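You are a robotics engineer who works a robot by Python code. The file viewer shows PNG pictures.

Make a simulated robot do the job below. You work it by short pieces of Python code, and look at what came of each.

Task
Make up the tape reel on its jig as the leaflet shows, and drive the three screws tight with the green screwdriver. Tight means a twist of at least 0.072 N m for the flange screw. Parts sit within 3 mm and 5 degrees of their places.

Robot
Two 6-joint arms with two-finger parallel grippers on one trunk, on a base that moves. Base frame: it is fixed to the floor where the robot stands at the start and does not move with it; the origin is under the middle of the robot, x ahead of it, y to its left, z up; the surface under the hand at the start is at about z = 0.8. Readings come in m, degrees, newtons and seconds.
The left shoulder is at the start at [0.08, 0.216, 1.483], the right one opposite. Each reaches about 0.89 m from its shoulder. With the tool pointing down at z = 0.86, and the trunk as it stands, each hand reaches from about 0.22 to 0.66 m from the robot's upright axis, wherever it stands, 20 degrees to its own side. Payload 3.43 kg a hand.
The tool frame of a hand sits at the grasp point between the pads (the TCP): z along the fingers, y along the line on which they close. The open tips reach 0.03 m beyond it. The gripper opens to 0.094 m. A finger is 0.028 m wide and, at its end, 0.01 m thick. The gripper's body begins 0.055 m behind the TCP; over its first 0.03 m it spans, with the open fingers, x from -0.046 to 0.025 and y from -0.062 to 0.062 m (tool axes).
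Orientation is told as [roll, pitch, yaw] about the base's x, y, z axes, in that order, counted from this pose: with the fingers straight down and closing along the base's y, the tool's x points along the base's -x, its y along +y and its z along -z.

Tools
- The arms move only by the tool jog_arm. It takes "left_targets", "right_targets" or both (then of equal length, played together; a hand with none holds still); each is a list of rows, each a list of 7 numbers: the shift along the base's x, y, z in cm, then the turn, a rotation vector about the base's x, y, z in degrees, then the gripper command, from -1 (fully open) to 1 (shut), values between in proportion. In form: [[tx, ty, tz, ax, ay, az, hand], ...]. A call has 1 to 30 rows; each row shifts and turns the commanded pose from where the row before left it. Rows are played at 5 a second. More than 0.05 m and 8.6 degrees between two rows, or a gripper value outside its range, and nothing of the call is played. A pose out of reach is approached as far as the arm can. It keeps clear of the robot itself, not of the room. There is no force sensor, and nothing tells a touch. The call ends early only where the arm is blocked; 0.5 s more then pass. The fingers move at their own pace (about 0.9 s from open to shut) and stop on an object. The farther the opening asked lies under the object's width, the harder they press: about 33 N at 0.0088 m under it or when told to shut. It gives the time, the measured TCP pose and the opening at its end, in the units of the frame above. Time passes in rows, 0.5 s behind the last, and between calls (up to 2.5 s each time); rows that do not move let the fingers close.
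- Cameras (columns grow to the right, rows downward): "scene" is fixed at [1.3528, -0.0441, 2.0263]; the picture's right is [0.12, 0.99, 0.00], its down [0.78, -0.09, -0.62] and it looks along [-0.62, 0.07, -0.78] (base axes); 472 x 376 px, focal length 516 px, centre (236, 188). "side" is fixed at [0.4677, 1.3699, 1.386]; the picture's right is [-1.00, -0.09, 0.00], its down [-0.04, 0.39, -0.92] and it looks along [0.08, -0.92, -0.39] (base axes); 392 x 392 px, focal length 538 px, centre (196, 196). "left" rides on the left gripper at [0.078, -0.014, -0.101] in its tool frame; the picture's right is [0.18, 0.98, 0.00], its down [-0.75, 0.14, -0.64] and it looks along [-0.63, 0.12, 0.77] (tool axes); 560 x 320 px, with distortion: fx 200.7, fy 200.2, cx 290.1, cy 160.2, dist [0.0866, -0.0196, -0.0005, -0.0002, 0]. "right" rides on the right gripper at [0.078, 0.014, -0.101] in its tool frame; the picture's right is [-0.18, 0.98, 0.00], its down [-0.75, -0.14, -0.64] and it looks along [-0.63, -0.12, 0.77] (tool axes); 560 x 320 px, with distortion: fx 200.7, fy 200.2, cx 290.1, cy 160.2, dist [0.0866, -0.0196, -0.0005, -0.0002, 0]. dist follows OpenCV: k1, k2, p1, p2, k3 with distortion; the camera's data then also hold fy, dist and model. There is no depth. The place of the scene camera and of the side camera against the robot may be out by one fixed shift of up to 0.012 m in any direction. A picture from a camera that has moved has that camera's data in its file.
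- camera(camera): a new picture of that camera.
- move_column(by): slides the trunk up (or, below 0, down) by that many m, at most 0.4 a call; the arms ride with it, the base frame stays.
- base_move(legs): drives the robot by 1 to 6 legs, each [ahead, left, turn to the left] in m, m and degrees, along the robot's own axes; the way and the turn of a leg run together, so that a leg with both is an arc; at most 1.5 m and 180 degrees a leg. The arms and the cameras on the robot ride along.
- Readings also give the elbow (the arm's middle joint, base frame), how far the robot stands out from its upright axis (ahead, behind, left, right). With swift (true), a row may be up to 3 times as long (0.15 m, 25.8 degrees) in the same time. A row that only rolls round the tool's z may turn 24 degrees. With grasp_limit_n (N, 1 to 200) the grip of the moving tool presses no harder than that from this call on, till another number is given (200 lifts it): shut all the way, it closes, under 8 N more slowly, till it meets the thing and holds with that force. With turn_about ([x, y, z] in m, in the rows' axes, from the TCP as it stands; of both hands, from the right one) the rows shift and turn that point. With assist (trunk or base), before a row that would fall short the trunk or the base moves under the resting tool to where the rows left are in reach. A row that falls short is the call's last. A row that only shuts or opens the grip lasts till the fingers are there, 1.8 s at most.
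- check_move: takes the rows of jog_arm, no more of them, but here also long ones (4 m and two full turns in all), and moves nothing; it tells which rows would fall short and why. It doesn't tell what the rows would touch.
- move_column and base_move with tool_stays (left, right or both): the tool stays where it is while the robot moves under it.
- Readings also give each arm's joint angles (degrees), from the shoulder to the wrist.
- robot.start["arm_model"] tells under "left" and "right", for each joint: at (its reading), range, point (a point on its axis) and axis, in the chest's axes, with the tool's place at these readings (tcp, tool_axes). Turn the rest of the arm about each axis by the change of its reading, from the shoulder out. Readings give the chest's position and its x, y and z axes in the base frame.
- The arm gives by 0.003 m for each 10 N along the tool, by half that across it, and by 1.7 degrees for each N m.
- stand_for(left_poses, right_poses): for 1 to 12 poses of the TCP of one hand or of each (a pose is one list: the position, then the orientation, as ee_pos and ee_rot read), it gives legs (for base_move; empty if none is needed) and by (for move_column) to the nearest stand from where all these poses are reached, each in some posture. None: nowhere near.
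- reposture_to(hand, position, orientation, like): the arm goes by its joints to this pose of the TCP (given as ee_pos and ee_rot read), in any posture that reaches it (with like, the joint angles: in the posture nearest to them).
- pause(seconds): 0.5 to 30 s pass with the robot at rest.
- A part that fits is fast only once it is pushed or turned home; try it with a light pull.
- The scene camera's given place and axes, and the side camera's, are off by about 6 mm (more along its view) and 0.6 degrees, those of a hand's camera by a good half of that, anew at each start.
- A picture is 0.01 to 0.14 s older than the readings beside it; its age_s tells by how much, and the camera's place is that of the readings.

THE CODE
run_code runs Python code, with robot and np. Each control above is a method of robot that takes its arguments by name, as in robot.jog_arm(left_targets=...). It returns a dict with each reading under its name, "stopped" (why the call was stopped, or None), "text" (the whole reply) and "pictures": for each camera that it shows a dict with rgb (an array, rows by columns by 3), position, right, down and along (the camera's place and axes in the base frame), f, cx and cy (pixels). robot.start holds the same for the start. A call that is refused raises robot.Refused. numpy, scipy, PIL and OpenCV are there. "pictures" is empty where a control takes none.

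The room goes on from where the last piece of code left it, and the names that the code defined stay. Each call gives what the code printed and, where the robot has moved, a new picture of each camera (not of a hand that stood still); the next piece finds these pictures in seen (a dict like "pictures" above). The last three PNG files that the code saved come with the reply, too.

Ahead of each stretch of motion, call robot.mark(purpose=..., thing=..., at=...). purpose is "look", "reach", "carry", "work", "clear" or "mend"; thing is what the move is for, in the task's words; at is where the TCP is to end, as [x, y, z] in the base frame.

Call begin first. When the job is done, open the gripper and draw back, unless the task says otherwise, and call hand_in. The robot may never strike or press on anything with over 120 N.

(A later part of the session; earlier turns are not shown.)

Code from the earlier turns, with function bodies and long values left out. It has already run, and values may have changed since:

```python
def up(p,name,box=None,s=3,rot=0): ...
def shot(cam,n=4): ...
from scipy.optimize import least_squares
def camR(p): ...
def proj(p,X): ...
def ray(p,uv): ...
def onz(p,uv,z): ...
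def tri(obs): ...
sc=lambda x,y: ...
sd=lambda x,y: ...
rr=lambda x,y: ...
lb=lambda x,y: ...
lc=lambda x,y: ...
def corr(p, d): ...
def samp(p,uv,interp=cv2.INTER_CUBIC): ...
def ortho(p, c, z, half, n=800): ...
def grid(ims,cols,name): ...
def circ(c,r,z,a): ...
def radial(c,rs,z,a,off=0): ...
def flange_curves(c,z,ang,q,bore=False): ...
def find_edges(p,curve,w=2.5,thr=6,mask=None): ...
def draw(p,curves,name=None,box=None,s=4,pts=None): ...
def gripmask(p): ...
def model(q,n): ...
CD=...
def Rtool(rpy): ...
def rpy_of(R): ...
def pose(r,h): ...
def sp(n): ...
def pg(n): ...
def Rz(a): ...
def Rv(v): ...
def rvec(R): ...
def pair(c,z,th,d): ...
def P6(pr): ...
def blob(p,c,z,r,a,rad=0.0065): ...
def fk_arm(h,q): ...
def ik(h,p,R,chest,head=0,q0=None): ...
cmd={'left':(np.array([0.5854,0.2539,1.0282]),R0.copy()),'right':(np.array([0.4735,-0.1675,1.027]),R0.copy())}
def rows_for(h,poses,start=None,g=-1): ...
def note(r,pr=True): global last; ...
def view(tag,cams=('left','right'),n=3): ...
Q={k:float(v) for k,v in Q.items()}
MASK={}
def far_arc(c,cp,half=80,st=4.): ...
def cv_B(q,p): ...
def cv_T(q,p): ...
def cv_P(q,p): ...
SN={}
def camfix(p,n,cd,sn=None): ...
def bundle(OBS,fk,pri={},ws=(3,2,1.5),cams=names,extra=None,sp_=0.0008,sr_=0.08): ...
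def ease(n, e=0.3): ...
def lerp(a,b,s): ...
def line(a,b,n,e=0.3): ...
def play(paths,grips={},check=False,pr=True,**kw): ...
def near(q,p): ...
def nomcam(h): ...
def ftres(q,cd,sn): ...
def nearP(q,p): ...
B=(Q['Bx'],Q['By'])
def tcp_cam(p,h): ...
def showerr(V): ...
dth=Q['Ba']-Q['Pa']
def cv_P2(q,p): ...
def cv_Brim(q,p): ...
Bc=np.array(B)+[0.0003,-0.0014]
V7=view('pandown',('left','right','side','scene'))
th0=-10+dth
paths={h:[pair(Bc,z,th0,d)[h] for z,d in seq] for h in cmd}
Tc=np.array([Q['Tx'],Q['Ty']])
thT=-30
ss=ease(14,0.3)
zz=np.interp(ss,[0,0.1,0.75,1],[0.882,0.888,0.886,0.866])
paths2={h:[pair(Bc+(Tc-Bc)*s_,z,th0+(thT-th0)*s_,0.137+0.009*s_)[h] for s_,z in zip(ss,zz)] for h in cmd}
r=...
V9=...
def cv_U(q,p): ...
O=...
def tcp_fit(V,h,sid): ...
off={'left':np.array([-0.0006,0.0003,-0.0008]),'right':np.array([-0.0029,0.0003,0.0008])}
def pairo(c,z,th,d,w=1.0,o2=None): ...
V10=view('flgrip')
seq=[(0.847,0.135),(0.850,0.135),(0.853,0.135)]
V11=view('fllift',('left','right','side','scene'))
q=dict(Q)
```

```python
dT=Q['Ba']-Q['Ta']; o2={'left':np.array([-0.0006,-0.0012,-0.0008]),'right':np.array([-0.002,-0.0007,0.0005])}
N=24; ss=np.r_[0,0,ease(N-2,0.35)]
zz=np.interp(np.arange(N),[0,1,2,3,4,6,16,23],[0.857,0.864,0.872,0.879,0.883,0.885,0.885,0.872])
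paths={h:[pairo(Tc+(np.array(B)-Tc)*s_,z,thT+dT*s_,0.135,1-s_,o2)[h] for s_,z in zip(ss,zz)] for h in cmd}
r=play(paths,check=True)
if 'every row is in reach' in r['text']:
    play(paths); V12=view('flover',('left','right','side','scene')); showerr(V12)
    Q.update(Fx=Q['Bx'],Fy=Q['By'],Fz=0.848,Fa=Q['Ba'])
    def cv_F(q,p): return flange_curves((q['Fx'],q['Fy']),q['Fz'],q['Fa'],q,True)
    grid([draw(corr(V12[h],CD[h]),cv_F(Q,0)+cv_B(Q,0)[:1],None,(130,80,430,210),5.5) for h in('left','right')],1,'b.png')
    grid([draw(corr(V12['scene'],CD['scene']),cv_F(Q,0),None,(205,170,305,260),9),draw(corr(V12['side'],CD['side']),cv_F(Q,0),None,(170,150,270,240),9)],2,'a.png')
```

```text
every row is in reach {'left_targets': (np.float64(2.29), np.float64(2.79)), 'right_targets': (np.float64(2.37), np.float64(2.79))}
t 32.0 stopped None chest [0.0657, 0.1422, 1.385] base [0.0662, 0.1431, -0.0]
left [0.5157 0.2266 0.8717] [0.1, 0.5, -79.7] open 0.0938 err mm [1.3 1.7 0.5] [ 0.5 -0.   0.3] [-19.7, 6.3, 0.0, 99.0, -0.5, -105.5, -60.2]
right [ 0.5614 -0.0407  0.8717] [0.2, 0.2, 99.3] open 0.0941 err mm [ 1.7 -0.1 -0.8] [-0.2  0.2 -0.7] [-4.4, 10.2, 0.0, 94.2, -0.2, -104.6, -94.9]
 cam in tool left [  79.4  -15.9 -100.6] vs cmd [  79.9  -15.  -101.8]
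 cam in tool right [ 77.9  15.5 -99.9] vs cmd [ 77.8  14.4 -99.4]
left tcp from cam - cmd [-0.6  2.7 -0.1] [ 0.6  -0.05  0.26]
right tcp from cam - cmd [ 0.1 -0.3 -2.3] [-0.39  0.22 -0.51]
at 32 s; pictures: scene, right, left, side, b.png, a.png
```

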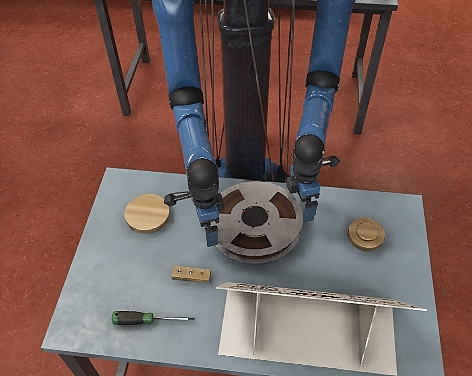

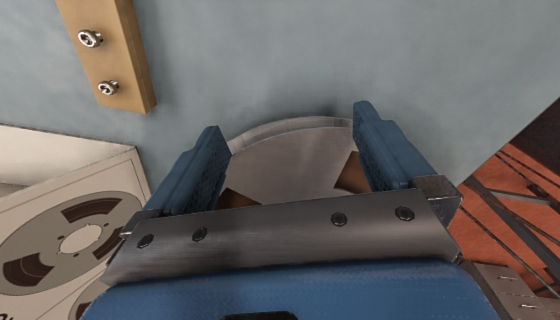

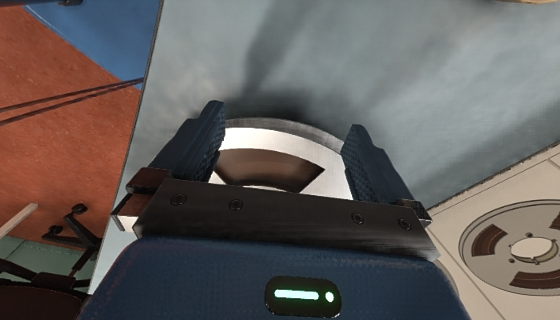

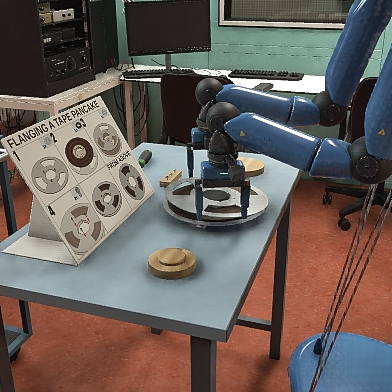

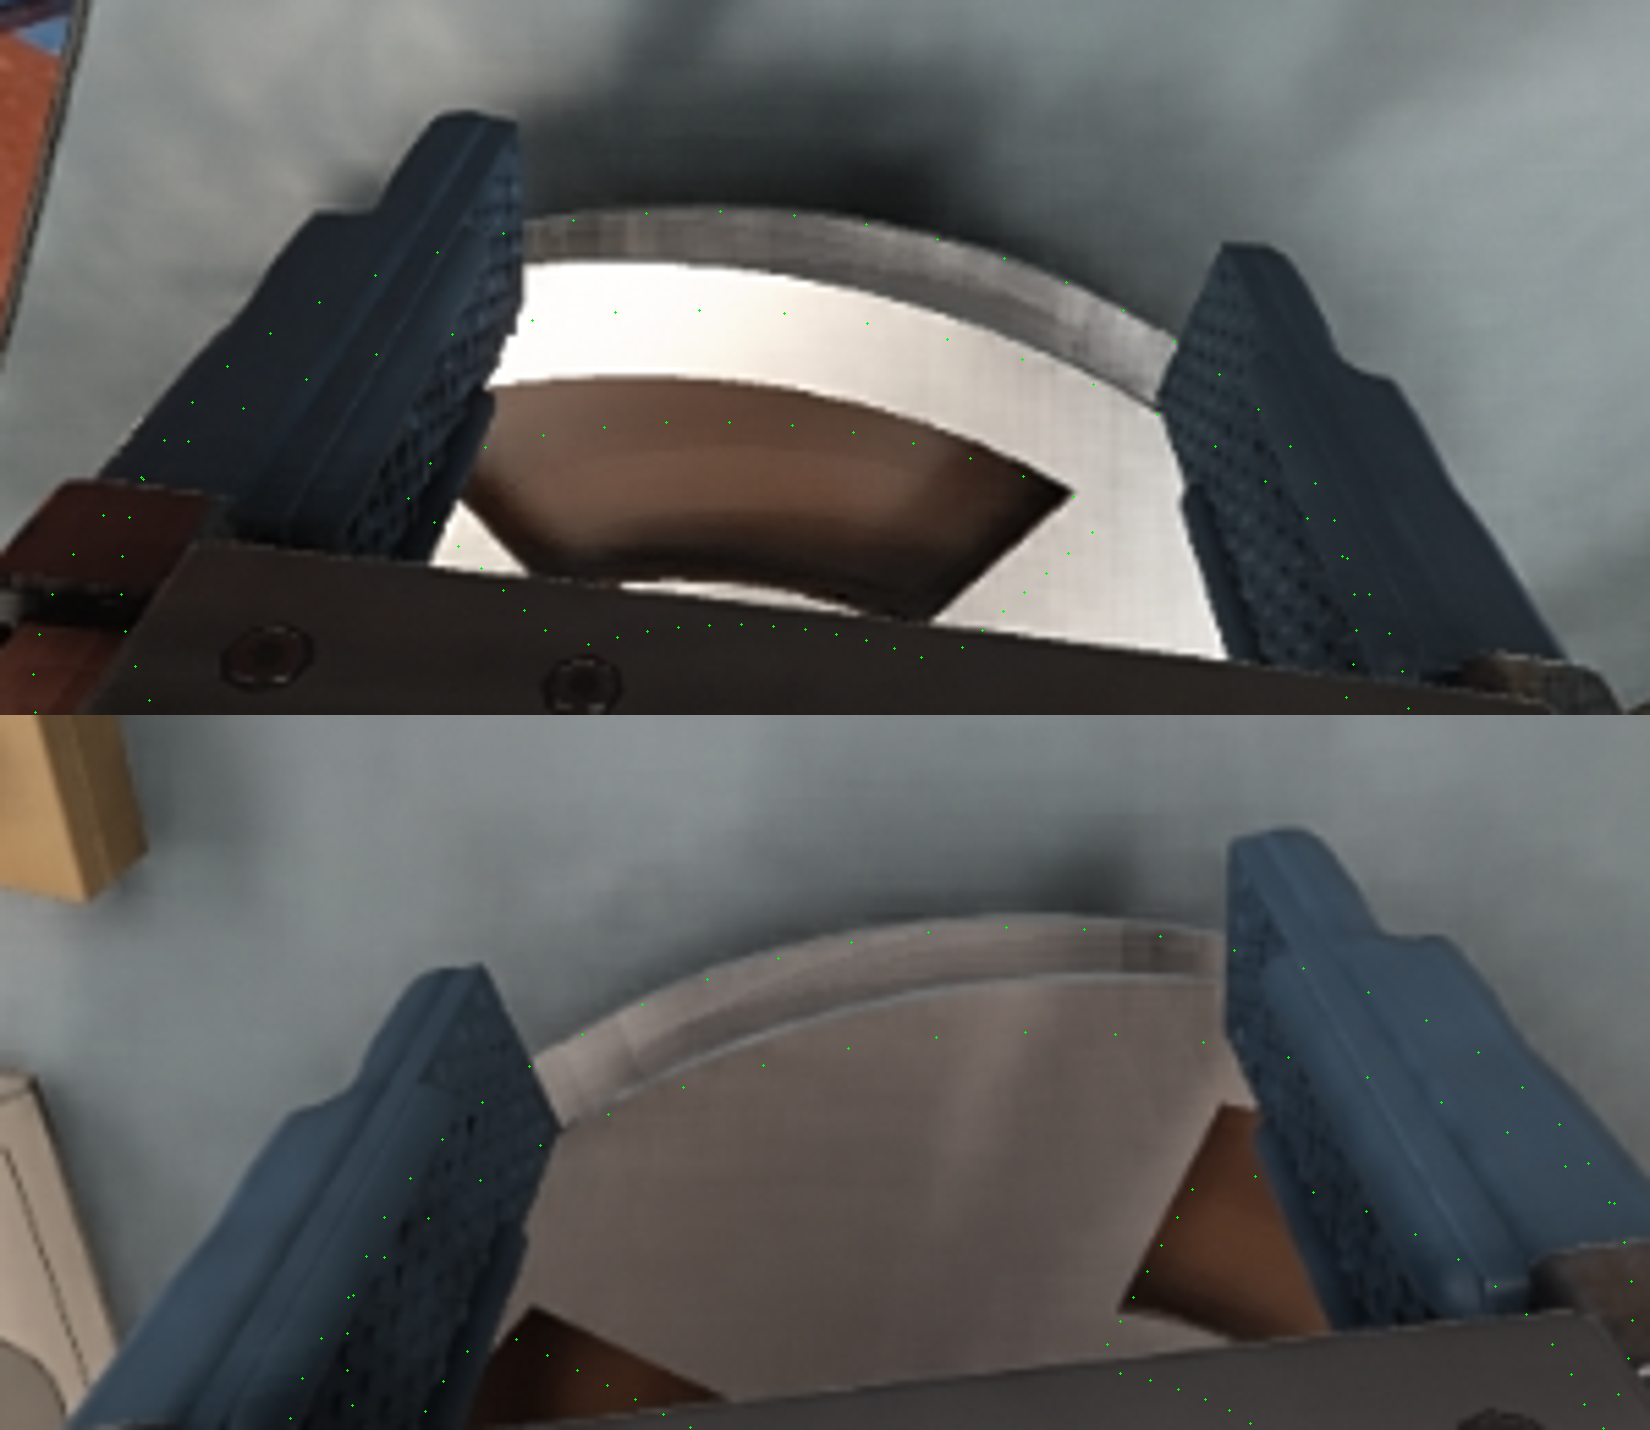

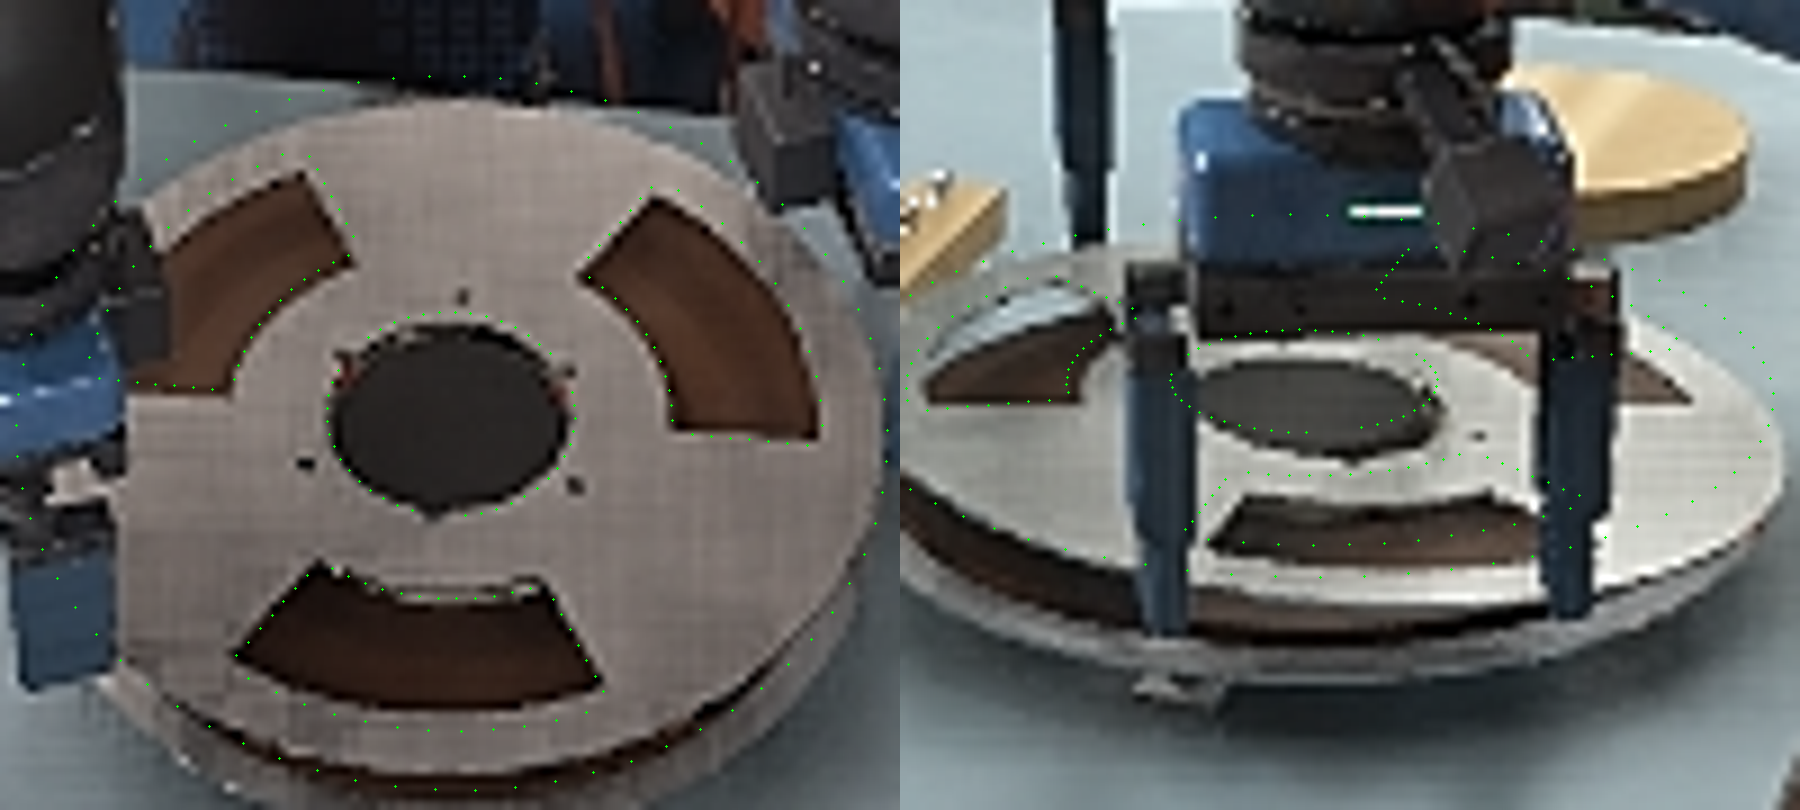

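```python
def cv_F(q,p):
    cs=flange_curves((0,0),0,q['Fa'],q,True); R=Rv([q['Frx'],q['Fry'],0])
    return [c@R.T+[q['Fx'],q['Fy'],q['Fz']] for c in cs]
Q.update(Frx=0.,Fry=-7.,Fz=0.839,Fx=Q['Bx']-0.004)
def Fpt(q,r,a): return Rv([q['Frx'],q['Fry'],0])@circ((0,0),r,0,[q['Fa']+a])[0]+[q['Fx'],q['Fy'],q['Fz']]
cS=corr(V12['scene'],CD['scene']); cD=corr(V12['side'],CD['side']); cL=corr(V12['left'],CD['left']); cR=corr(V12['right'],CD['right'])
s9=lambda x,y:np.array([205+x/9,170+y/9]); d9=lambda x,y:np.array([170+(x-900)/9,150+y/9]); l5=lambda x,y:np.array([130+x/5.5,80+y/5.5]); r5=lambda x,y:np.array([130+x/5.5,80+(y-715)/5.5])
r1,r2=Q['r1'],Q['r2']
pts=[(cS,s9(232,657),r2,-30),(cS,s9(604,686),r2,30),(cS,s9(320,560),r1,-30),(cS,s9(819,441),r2,90),(cS,s9(657,195),r2,150),(cS,s9(578,276),r1,150),(cS,s9(672,430),r1,90),(cS,s9(305,171),r2,210),(cS,s9(354,265),r1,210),
 (cD,d9(920,404),r2,30),(cD,d9(1207,547),r2,90),(cD,d9(1692,402),r2,210),(cL,l5(1074,491),r2,90),(cR,r5(1222,1104),r2,270),(cR,r5(1117,1310),r1,270),(cR,r5(533,1305),r1,-30)]
kk=['Fx','Fy','Fz','Fa','Frx','Fry']
def f(x):
    q=dict(Q); q.update(zip(kk,x)); return np.concatenate([proj(c,Fpt(q,r,a))-uv for c,uv,r,a in pts])
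s_=least_squares(f,[Q[k] for k in kk],x_scale='jac',loss='soft_l1'); Q.update(zip(kk,map(float,s_.x))); print(s_.x,s_.fun.round(1))
def cv_Brim2(q,p):
    a0=100 if p['position'][1]>0.1 else -80
    return [circ((q['Bx'],q['By']),q['Ro'],q['Bz']-0.001,a0+np.arange(-18,19,2.))]
O=[(V12['scene'],'scene',None,[cv_F],None),(V12['side'],'side',None,[cv_F],None),(V12['left'],'left',12,[cv_F,cv_Brim2],MASK['left']),(V12['right'],'right',12,[cv_F,cv_Brim2],MASK['right'])]
bundle(O,kk,ws=(2,1.5),cams=[])
print('B',B,'rim z',[(a,round(Fpt(Q,Q['Ro'],a-Q['Fa'])[2],4)) for a in range(0,360,45)],'bore',[(a,round(Fpt(Q,Q['rb'],a-Q['Fa'])[2],4)) for a in range(0,360,90)])
for h in cmd:
    p,R=tcp_fit(V12,h,12)
    for sy in(-1,1):
        X=p+R@[-0.0138,sy*0.0475,0.03]; l=Rv([Q['Frx'],Q['Fry'],0]).T@(X-[Q['Fx'],Q['Fy'],Q['Fz']]); print(h,sy,X,'r',np.hypot(*l[:2]).round(4),'z rel',l[2].round(4))
grid([draw(corr(V12['scene'],CD['scene']),cv_F(Q,0),None,(205,170,305,270),9),draw(corr(V12['side'],CD['side']),cv_F(Q,0),None,(170,150,270,250),9)],2,'a.png')
```

```text
[  0.5329   0.0926   0.8386 -13.8074   1.7009  -3.9051] [-1.   0.4  0.1  0.4 -0.6 -0.  -0.4  0.  -0.4 -0.6 -0.7  0.3 -0.7  0.1 -0.2 -0.3  0.6 -0.   1.3  1.2 -0.8  0.4  1.   0.4  0.4  0.2 -0.5 -0.4 -0.4  0.2 40.2
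 18.2]
n 491 med 0.178
{'Fx': (0.5338, 0.0002), 'Fy': (0.0928, 0.0002), 'Fz': (0.8396, 0.0002), 'Fa': (-13.6563, 0.1636), 'Frx': (1.1437, 0.1411), 'Fry': (-4.6537, 0.1529)}
('left', 12) [ 0.5 -0.  -0.1] [0.01 0.   0.03]
('right', 12) [0.7 1.4 0.2] [ 0.01  0.   -0.05]
B (0.5383703214448533, 0.09311309866869329) rim z [(0, np.float64(0.8504)), (45, np.float64(0.8491)), (90, np.float64(0.8422)), (135, np.float64(0.8338)), (180, np.float64(0.8288)), (225, np.float64(0.8301)), (270, np.float64(0.8369)), (315, np.float64(0.8454))] bore [(0, np.float64(0.8427)), (90, np.float64(0.8403)), (180, np.float64(0.8365)), (270, np.float64(0.8388))]
left -1 [0.4702 0.2058 0.8407] r 0.1297 z rel 0.004
left 1 [0.5637 0.2228 0.8409] r 0.1333 z rel -0.0037
right -1 [ 0.6051 -0.0183  0.84  ] r 0.1319 z rel -0.0031
right 1 [ 0.5114 -0.0338  0.8405] r 0.1284 z rel 0.0053
at 32 s; pictures: a.png
```

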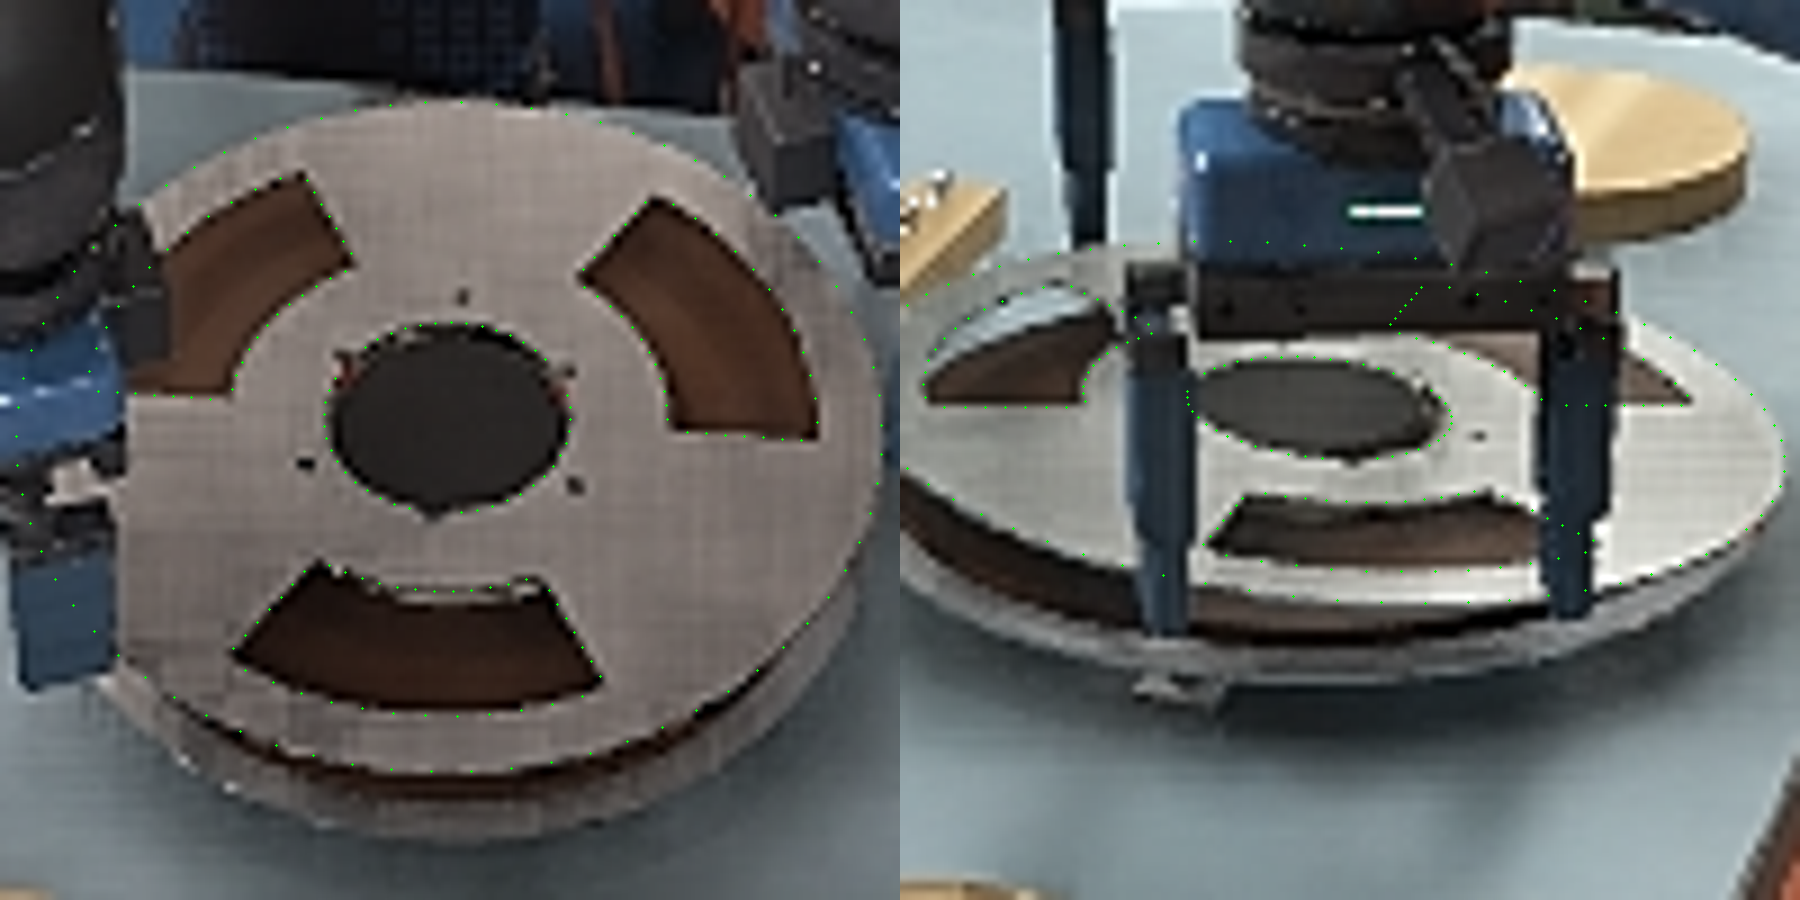

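```python
sh=np.array([Q['Bx']-Q['Fx'],Q['By']-Q['Fy'],0]); print(sh)
seq=[(0.3,0.0003),(0.7,0.0003),(1.0,0),(1.0,-0.002),(1.0,-0.0045),(1.0,-0.0065),(1.0,-0.0078)]
paths={h:[(cmd[h][0]+sh*a+[0,0,dz],cmd[h][1]) for a,dz in seq] for h in cmd}
robot.mark(purpose='mend',thing='top flange',at=[float(v) for v in paths['left'][-1][0]])
play(paths); V13=view('fldown',('left','right','side','scene')); showerr(V13)
Q.update(Fx=Q['Bx'],Fy=Q['By'],Fz=0.834,Frx=0.5,Fry=-2.2)
O=[(V13['scene'],'scene',None,[cv_F],None),(V13['side'],'side',None,[cv_F],None),(V13['left'],'left',13,[cv_F,cv_Brim2],MASK['left']),(V13['right'],'right',13,[cv_F,cv_Brim2],MASK['right'])]
bundle(O,kk,ws=(3,2,1.5),cams=[])
grid([draw(corr(V13['scene'],CD['scene']),cv_F(Q,0),None,(205,170,305,270),9),draw(corr(V13['side'],CD['side']),cv_F(Q,0),None,(170,150,270,250),9)],2,'a.png')
grid([draw(camfix(V13[h],h,CD[h],SN[(h,13)]),cv_F(Q,0)+cv_B(Q,0)[:1],None,(130,80,430,210),3) for h in('left','right')],2,'b.png')
```

```text
[0.0046 0.0003 0.    ]
t 33.6 stopped None chest [0.0652, 0.1417, 1.3847] base [0.0662, 0.1432, -0.0]
left [0.52   0.2264 0.8677] [0.0, -0.1, -79.6] open 0.0938 err mm [1.  1.2 4.3] [-0.1 -0.   0.4] [-19.3, 6.9, 0.0, 97.5, 0.1, -104.4, -60.3]
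right [ 0.5677 -0.0388  0.8675] [-0.1, -0.1, 99.5] open 0.0941 err mm [3.4 1.4 2.8] [ 0.1 -0.1 -0.5] [-4.5, 10.9, 0.0, 92.3, 0.1, -103.2, -94.9]
 cam in tool left [ 78.4 -14.7 -99. ] vs cmd [  79.4  -14.1 -103.2]
 cam in tool right [  78.3   16.4 -100.6] vs cmd [  77.5   13.6 -103.2]
left tcp from cam - cmd [0.5 1.3 2. ] [-0.03  0.06  0.46]
right tcp from cam - cmd [1.  0.8 1.9] [-0.08  0.05 -0.38]
n 499 med 0.193
{'Fx': (0.5348, 0.0002), 'Fy': (0.0923, 0.0002), 'Fz': (0.8391, 0.0002), 'Fa': (-15.0448, 0.1502), 'Frx': (0.7028, 0.1404), 'Fry': (-3.6863, 0.1533)}
('left', 13) [ 0.3 -0.4  1.2] [-0.03 -0.01 -0.  ]
('right', 13) [ 0.7  1.5 -0.3] [ 0.   -0.02 -0.01]
at 34 s; pictures: scene, right, left, side, a.png, b.png
```

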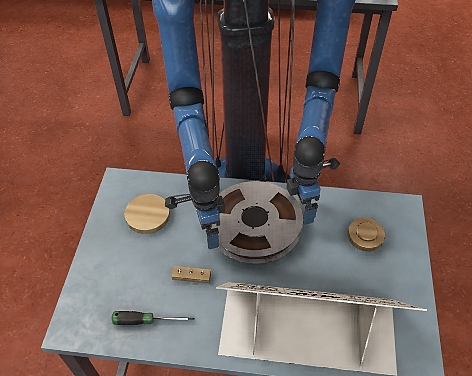

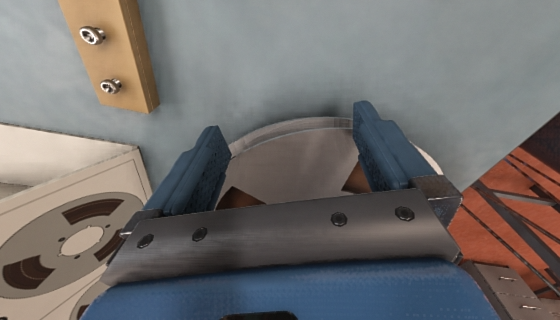

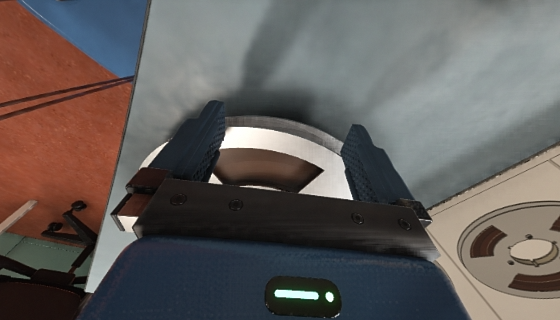

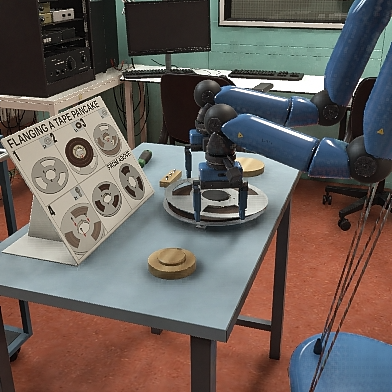

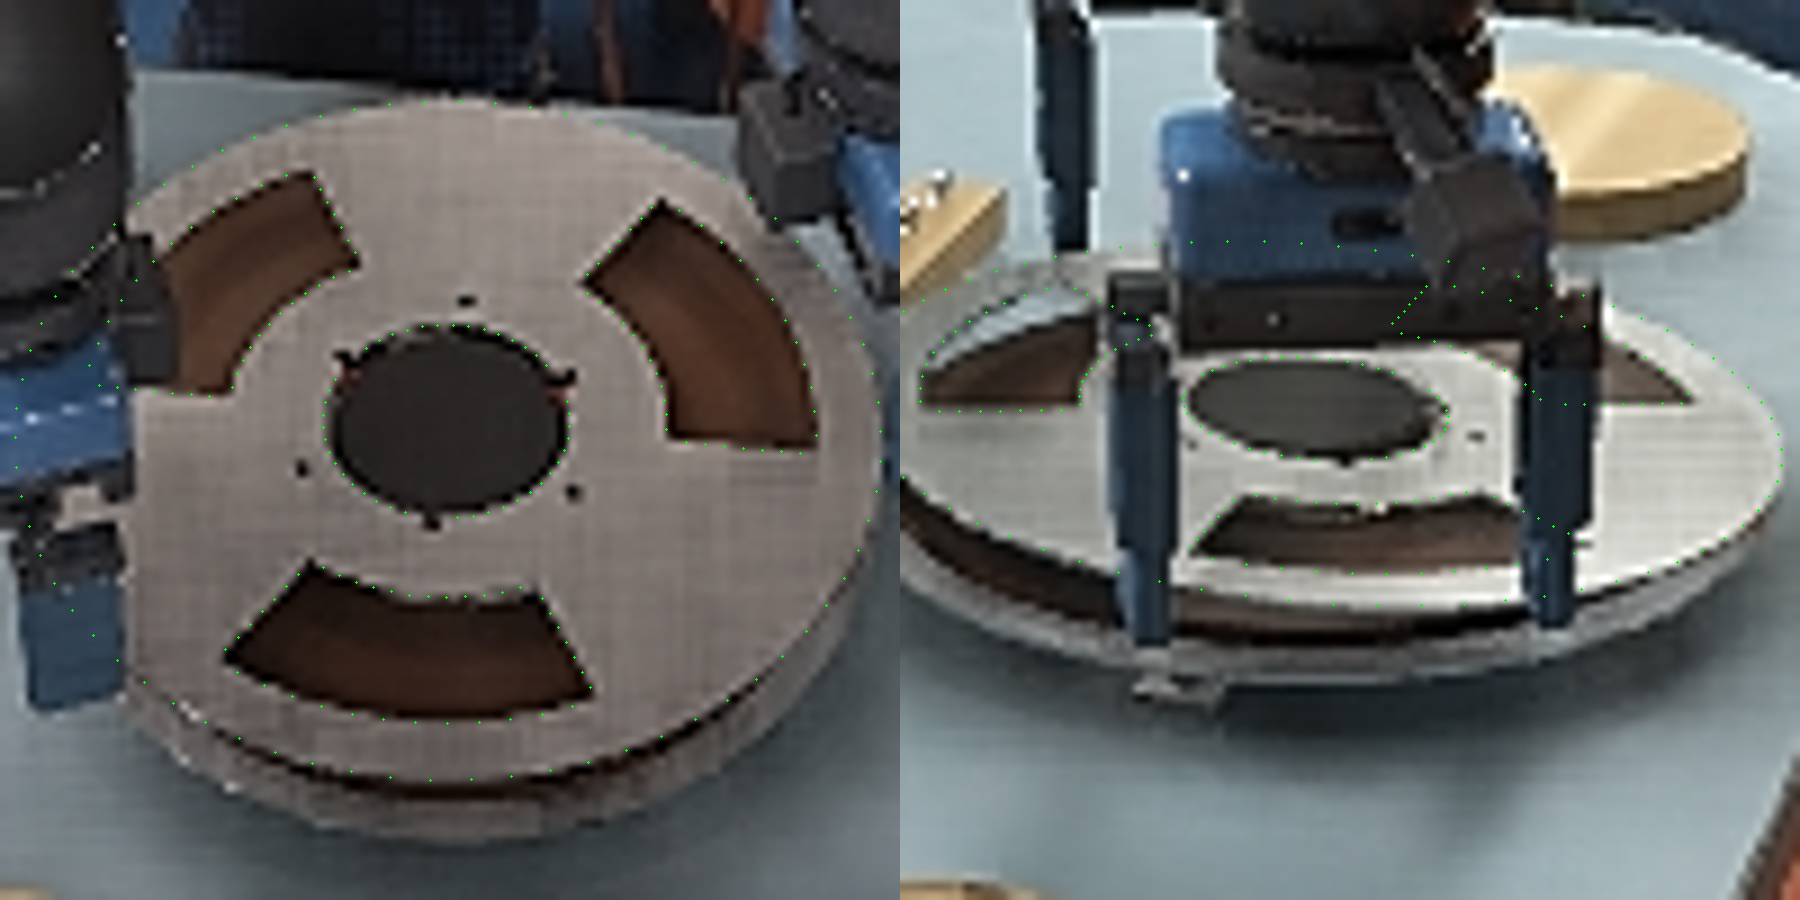

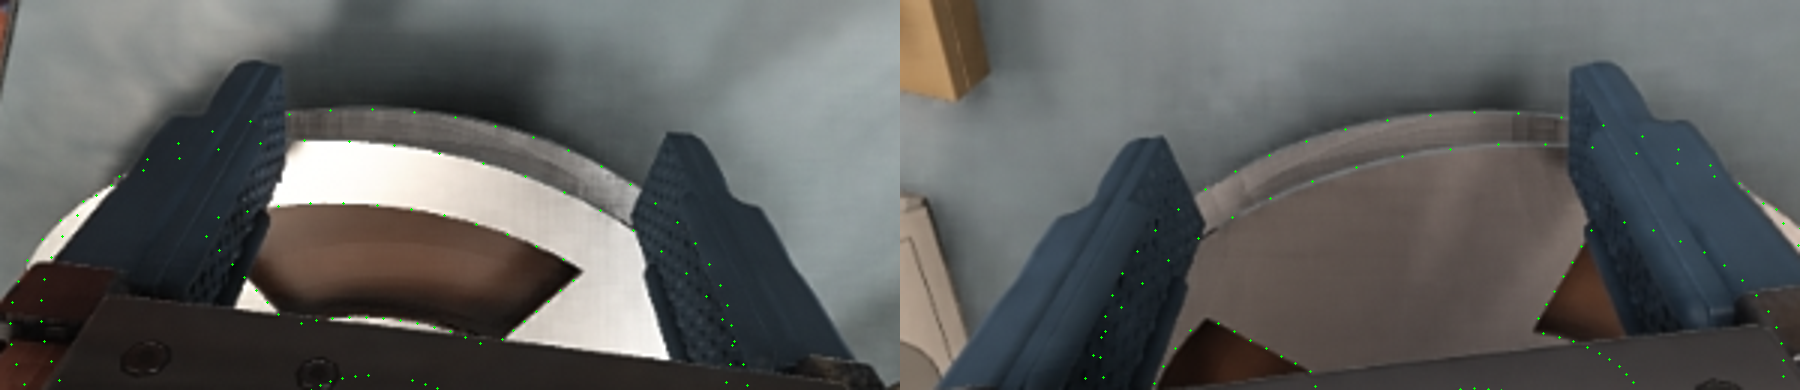

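```python
uT=np.array([-np.sin(np.radians(thT+dT)),np.cos(np.radians(thT+dT)),0]); sg={'left':1,'right':-1}
seq=[(0.002,0.0,0),(0.0035,0.0015,-0.001),(0.004,0.005,-0.0025),(0.004,0.008,-0.004),(0.004,0.0095,-0.005)]
paths={h:[(cmd[h][0]+[dx,0,dz]+uT*sg[h]*dd,cmd[h][1]) for dz,dd,dx in seq] for h in cmd}
play(paths); V14=view('flfree',('left','right','side','scene')); showerr(V14)
def fitF(V,sid,ws=(3,2,1.5),hands=('left','right')):
    O=[(V['scene'],'scene',None,[cv_F],None),(V['side'],'side',None,[cv_F],None)]+[(V[h],h,sid,[cv_F,cv_Brim2],MASK[h]) for h in hands]
    bundle(O,kk,ws=ws,cams=[])
    print('flange - jig mm',((np.array([Q['Fx']-Q['Bx'],Q['Fy']-Q['By'],Q['Fz']-Q['Uz']]))*1000).round(1),'angle',round(Q['Fa']-Q['Ba'],2),'tilt',round(Q['Frx'],2),round(Q['Fry'],2))
    grid([draw(corr(V['scene'],CD['scene']),cv_F(Q,0),None,(205,170,305,270),9),draw(corr(V['side'],CD['side']),cv_F(Q,0),None,(170,150,270,250),9)],2,'a.png')
    if hands: grid([draw(camfix(V[h],h,CD[h],SN[(h,sid)]),cv_F(Q,0)+cv_B(Q,0)[:1],None,(130,80,430,210),3) for h in hands],2,'b.png')
fitF(V14,14)
for h in cmd: print(h,tcp_fit(V14,h,14)[0],((tcp_fit(V14,h,14)[0]-cmd[h][0])*1000).round(1))
```

```text
t 35.0 stopped None chest [0.0668, 0.1429, 1.3841] base [0.0661, 0.1431, -0.0]
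left [0.5132 0.2362 0.867 ] [-0.1, -0.2, -80.0] open 0.0938 err mm [ 0.9  1.6 -0.4] [-0.2  0.1  0. ] [-18.4, 5.5, 0.0, 99.4, 0.1, -104.9, -61.6]
right [ 0.5635 -0.0499  0.8679] [0.1, -0.2, 99.8] open 0.0941 err mm [ 2.6 -0.3 -0.8] [ 0.2  0.1 -0.2] [-3.2, 10.4, 0.0, 93.4, 0.2, -103.9, -96.6]
 cam in tool left [  77.   -15.4 -101. ] vs cmd [  78.8  -14.1 -100.4]
 cam in tool right [  77.5   14.8 -101.5] vs cmd [  78.6   12.4 -100.5]
left tcp from cam - cmd [ 0.1  0.6 -0.9] [0.07 0.05 0.08]
right tcp from cam - cmd [ 1.8  0.2 -0.6] [ 0.07  0.16 -0.1 ]
n 492 med 0.187
{'Fx': (0.5343, 0.0002), 'Fy': (0.0924, 0.0002), 'Fz': (0.8391, 0.0002), 'Fa': (-14.8931, 0.1744), 'Frx': (0.7608, 0.1375), 'Fry': (-4.3482, 0.1537)}
('left', 14) [ 1.2 -0.2  0.4] [-0.01 -0.01  0.05]
('right', 14) [ 0.9  1.7 -0.1] [ 0.02 -0.   -0.05]
flange - jig mm [-4.1 -0.7  8.9] angle -1.2 tilt 0.76 -4.35
left [0.5137 0.235  0.8669] [ 1.3  0.4 -0.5]
right [ 0.5636 -0.0476  0.868 ] [ 2.7  1.9 -0.7]
at 35 s; pictures: scene, right, left, side, a.png, b.png
```

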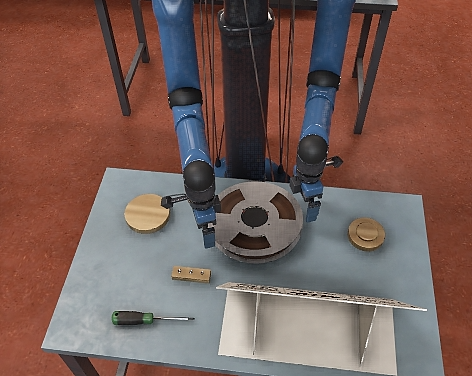

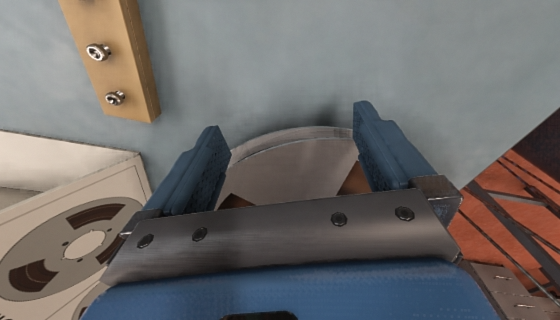

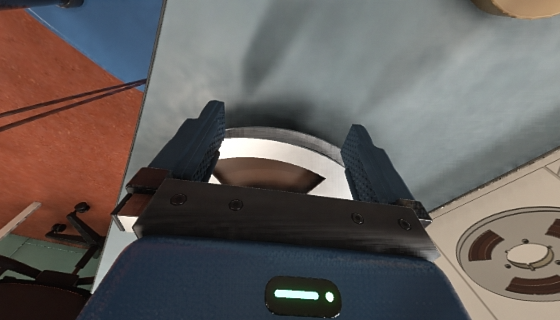

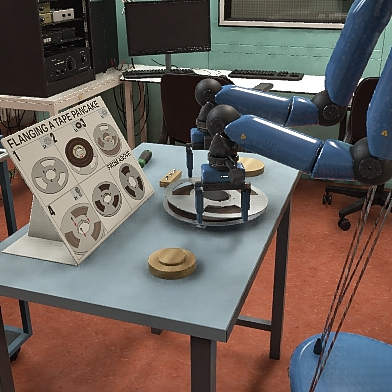

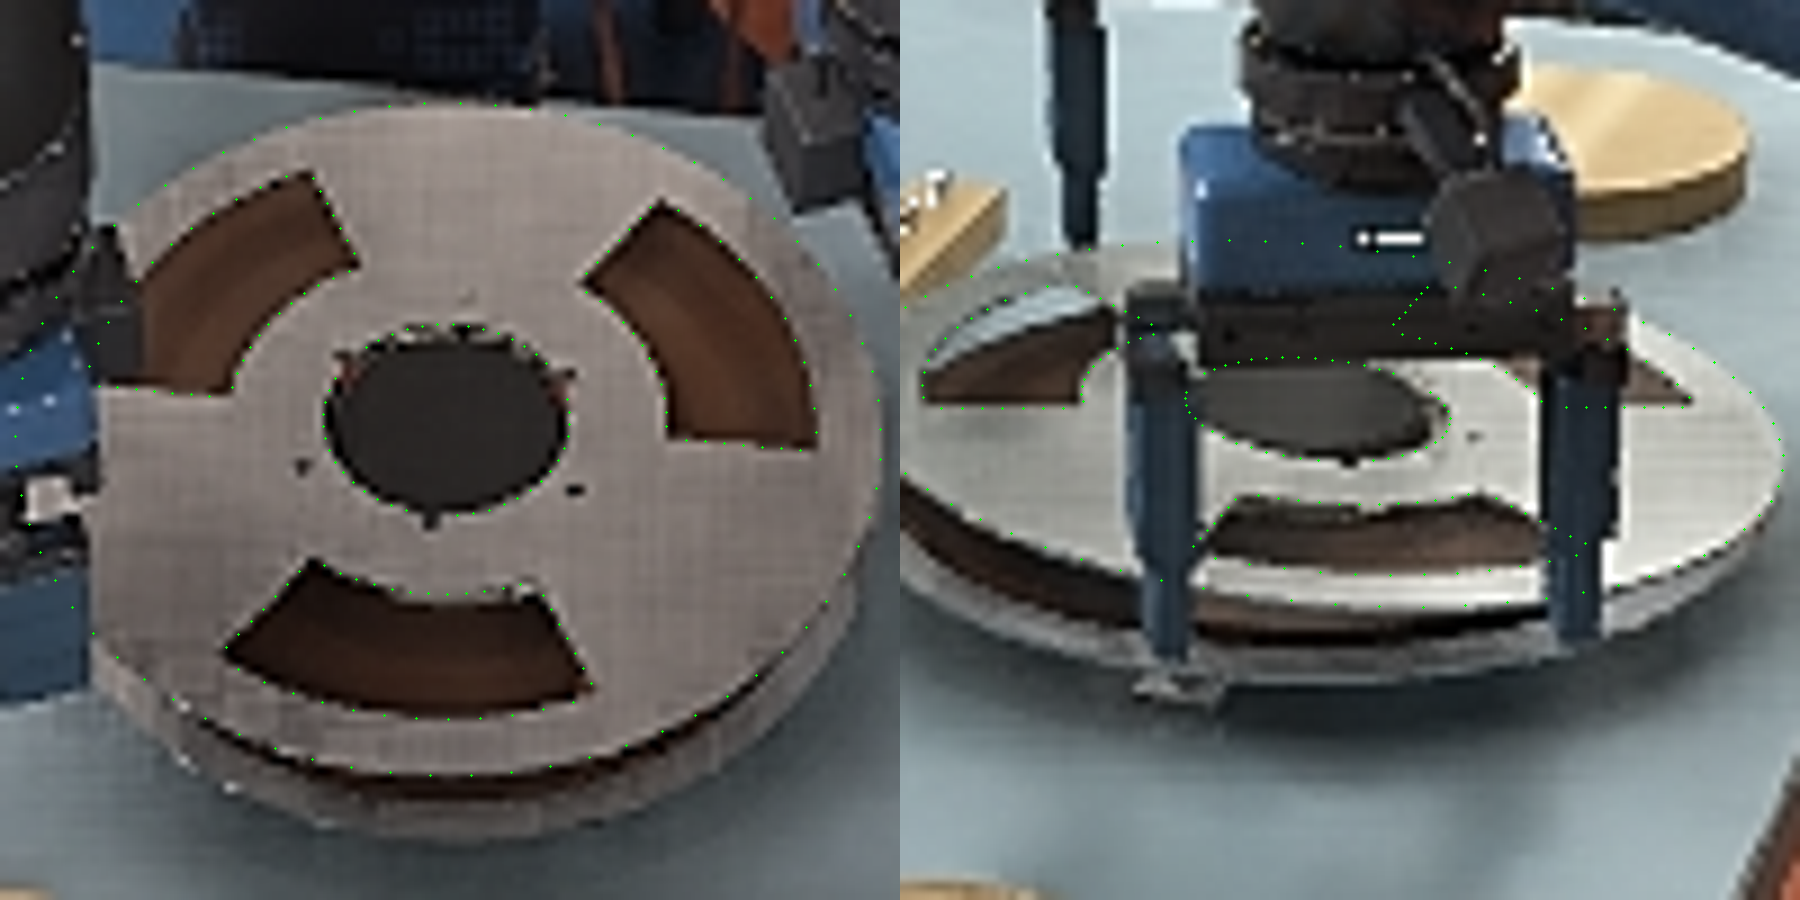

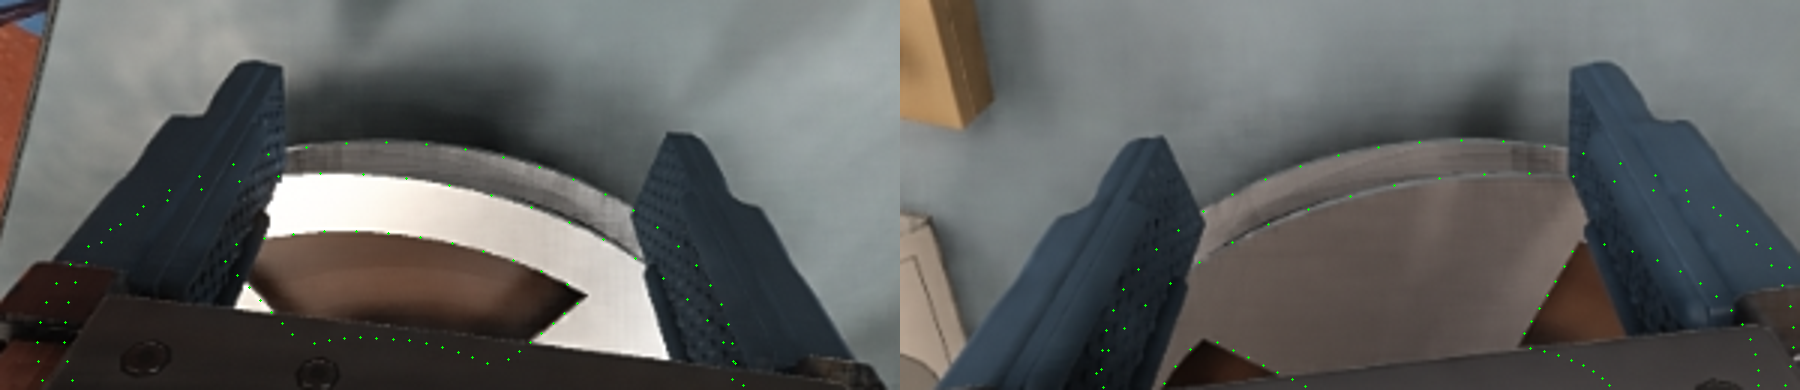

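```python
herr={'left':np.array([1.3,0.4,-0.5])/1000,'right':np.array([2.7,1.9,-0.7])/1000}; hyaw={'left':0.1,'right':-0.15}
def fpair(Fc,tilt,th,d,zrel):
    Rf=Rv([tilt[0],tilt[1],0]); P=pair((0,0),zrel,th,d)
    return {h:(np.array(Fc)+Rf@P[h][0]-herr[h],Rf@Rz(-hyaw[h])@P[h][1]) for h in P}
Fc0=np.array([Q['Fx'],Q['Fy'],Q['Fz']]); tl0=np.array([Q['Frx'],Q['Fry']]); thF=thT+dT
seq=[(0.4,0.144,0.027),(0.8,0.1435,0.0245),(1,0.142,0.0228),(1,0.1395,0.0225),(1,0.1372,0.0225),(1,0.1353,0.0225),(1,0.134,0.0225)]
paths={h:[fpair(Fc0,tl0*a,thF,d,z)[h] for a,d,z in seq] for h in cmd}
robot.mark(purpose='mend',thing='top flange',at=[float(v) for v in paths['left'][-1][0]])
play(paths); V15=view('flregrip',('left','right','side','scene')); showerr(V15)
fitF(V15,15)
```

```text
t 36.7 stopped None chest [0.0668, 0.1425, 1.3841] base [0.0662, 0.1431, -0.0]
left [0.5089 0.2274 0.8614] [4.3, 0.5, -79.3] open 0.0938 err mm [ 0.8  3.7 -0.6] [0.5 0.2 0.8] [-21.3, 2.9, 0.0, 101.3, -2.8, -100.9, -58.7]
right [ 0.5555 -0.0443  0.8617] [-4.6, 0.4, 99.4] open 0.0941 err mm [ 2.4 -2.6 -0.5] [-0.3 -0.2 -0.7] [-4.1, 6.3, 0.0, 97.2, 0.0, -99.0, -95.3]
 cam in tool left [  77.7  -16.8 -101.3] vs cmd [  80.   -16.3 -101.4]
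 cam in tool right [  78.    14.5 -101.1] vs cmd [  79.9   13.8 -101. ]
left tcp from cam - cmd [-2.   2.9 -1.1] [0.66 0.38 0.75]
right tcp from cam - cmd [ 2.1 -2.7 -0.9] [-0.59 -0.18 -0.68]
n 476 med 0.181
{'Fx': (0.5348, 0.0002), 'Fy': (0.0931, 0.0002), 'Fz': (0.8397, 0.0002), 'Fa': (-14.6467, 0.1745), 'Frx': (0.3035, 0.1423), 'Fry': (-4.014, 0.1579)}
('left', 15) [ 1.3  0.8 -0.2] [ 0.01 -0.02  0.06]
('right', 15) [0.3 1.4 0.3] [ 0.03 -0.   -0.02]
flange - jig mm [-3.6  0.   9.5] angle -0.96 tilt 0.3 -4.01
at 37 s; pictures: scene, right, left, side, a.png, b.png
```

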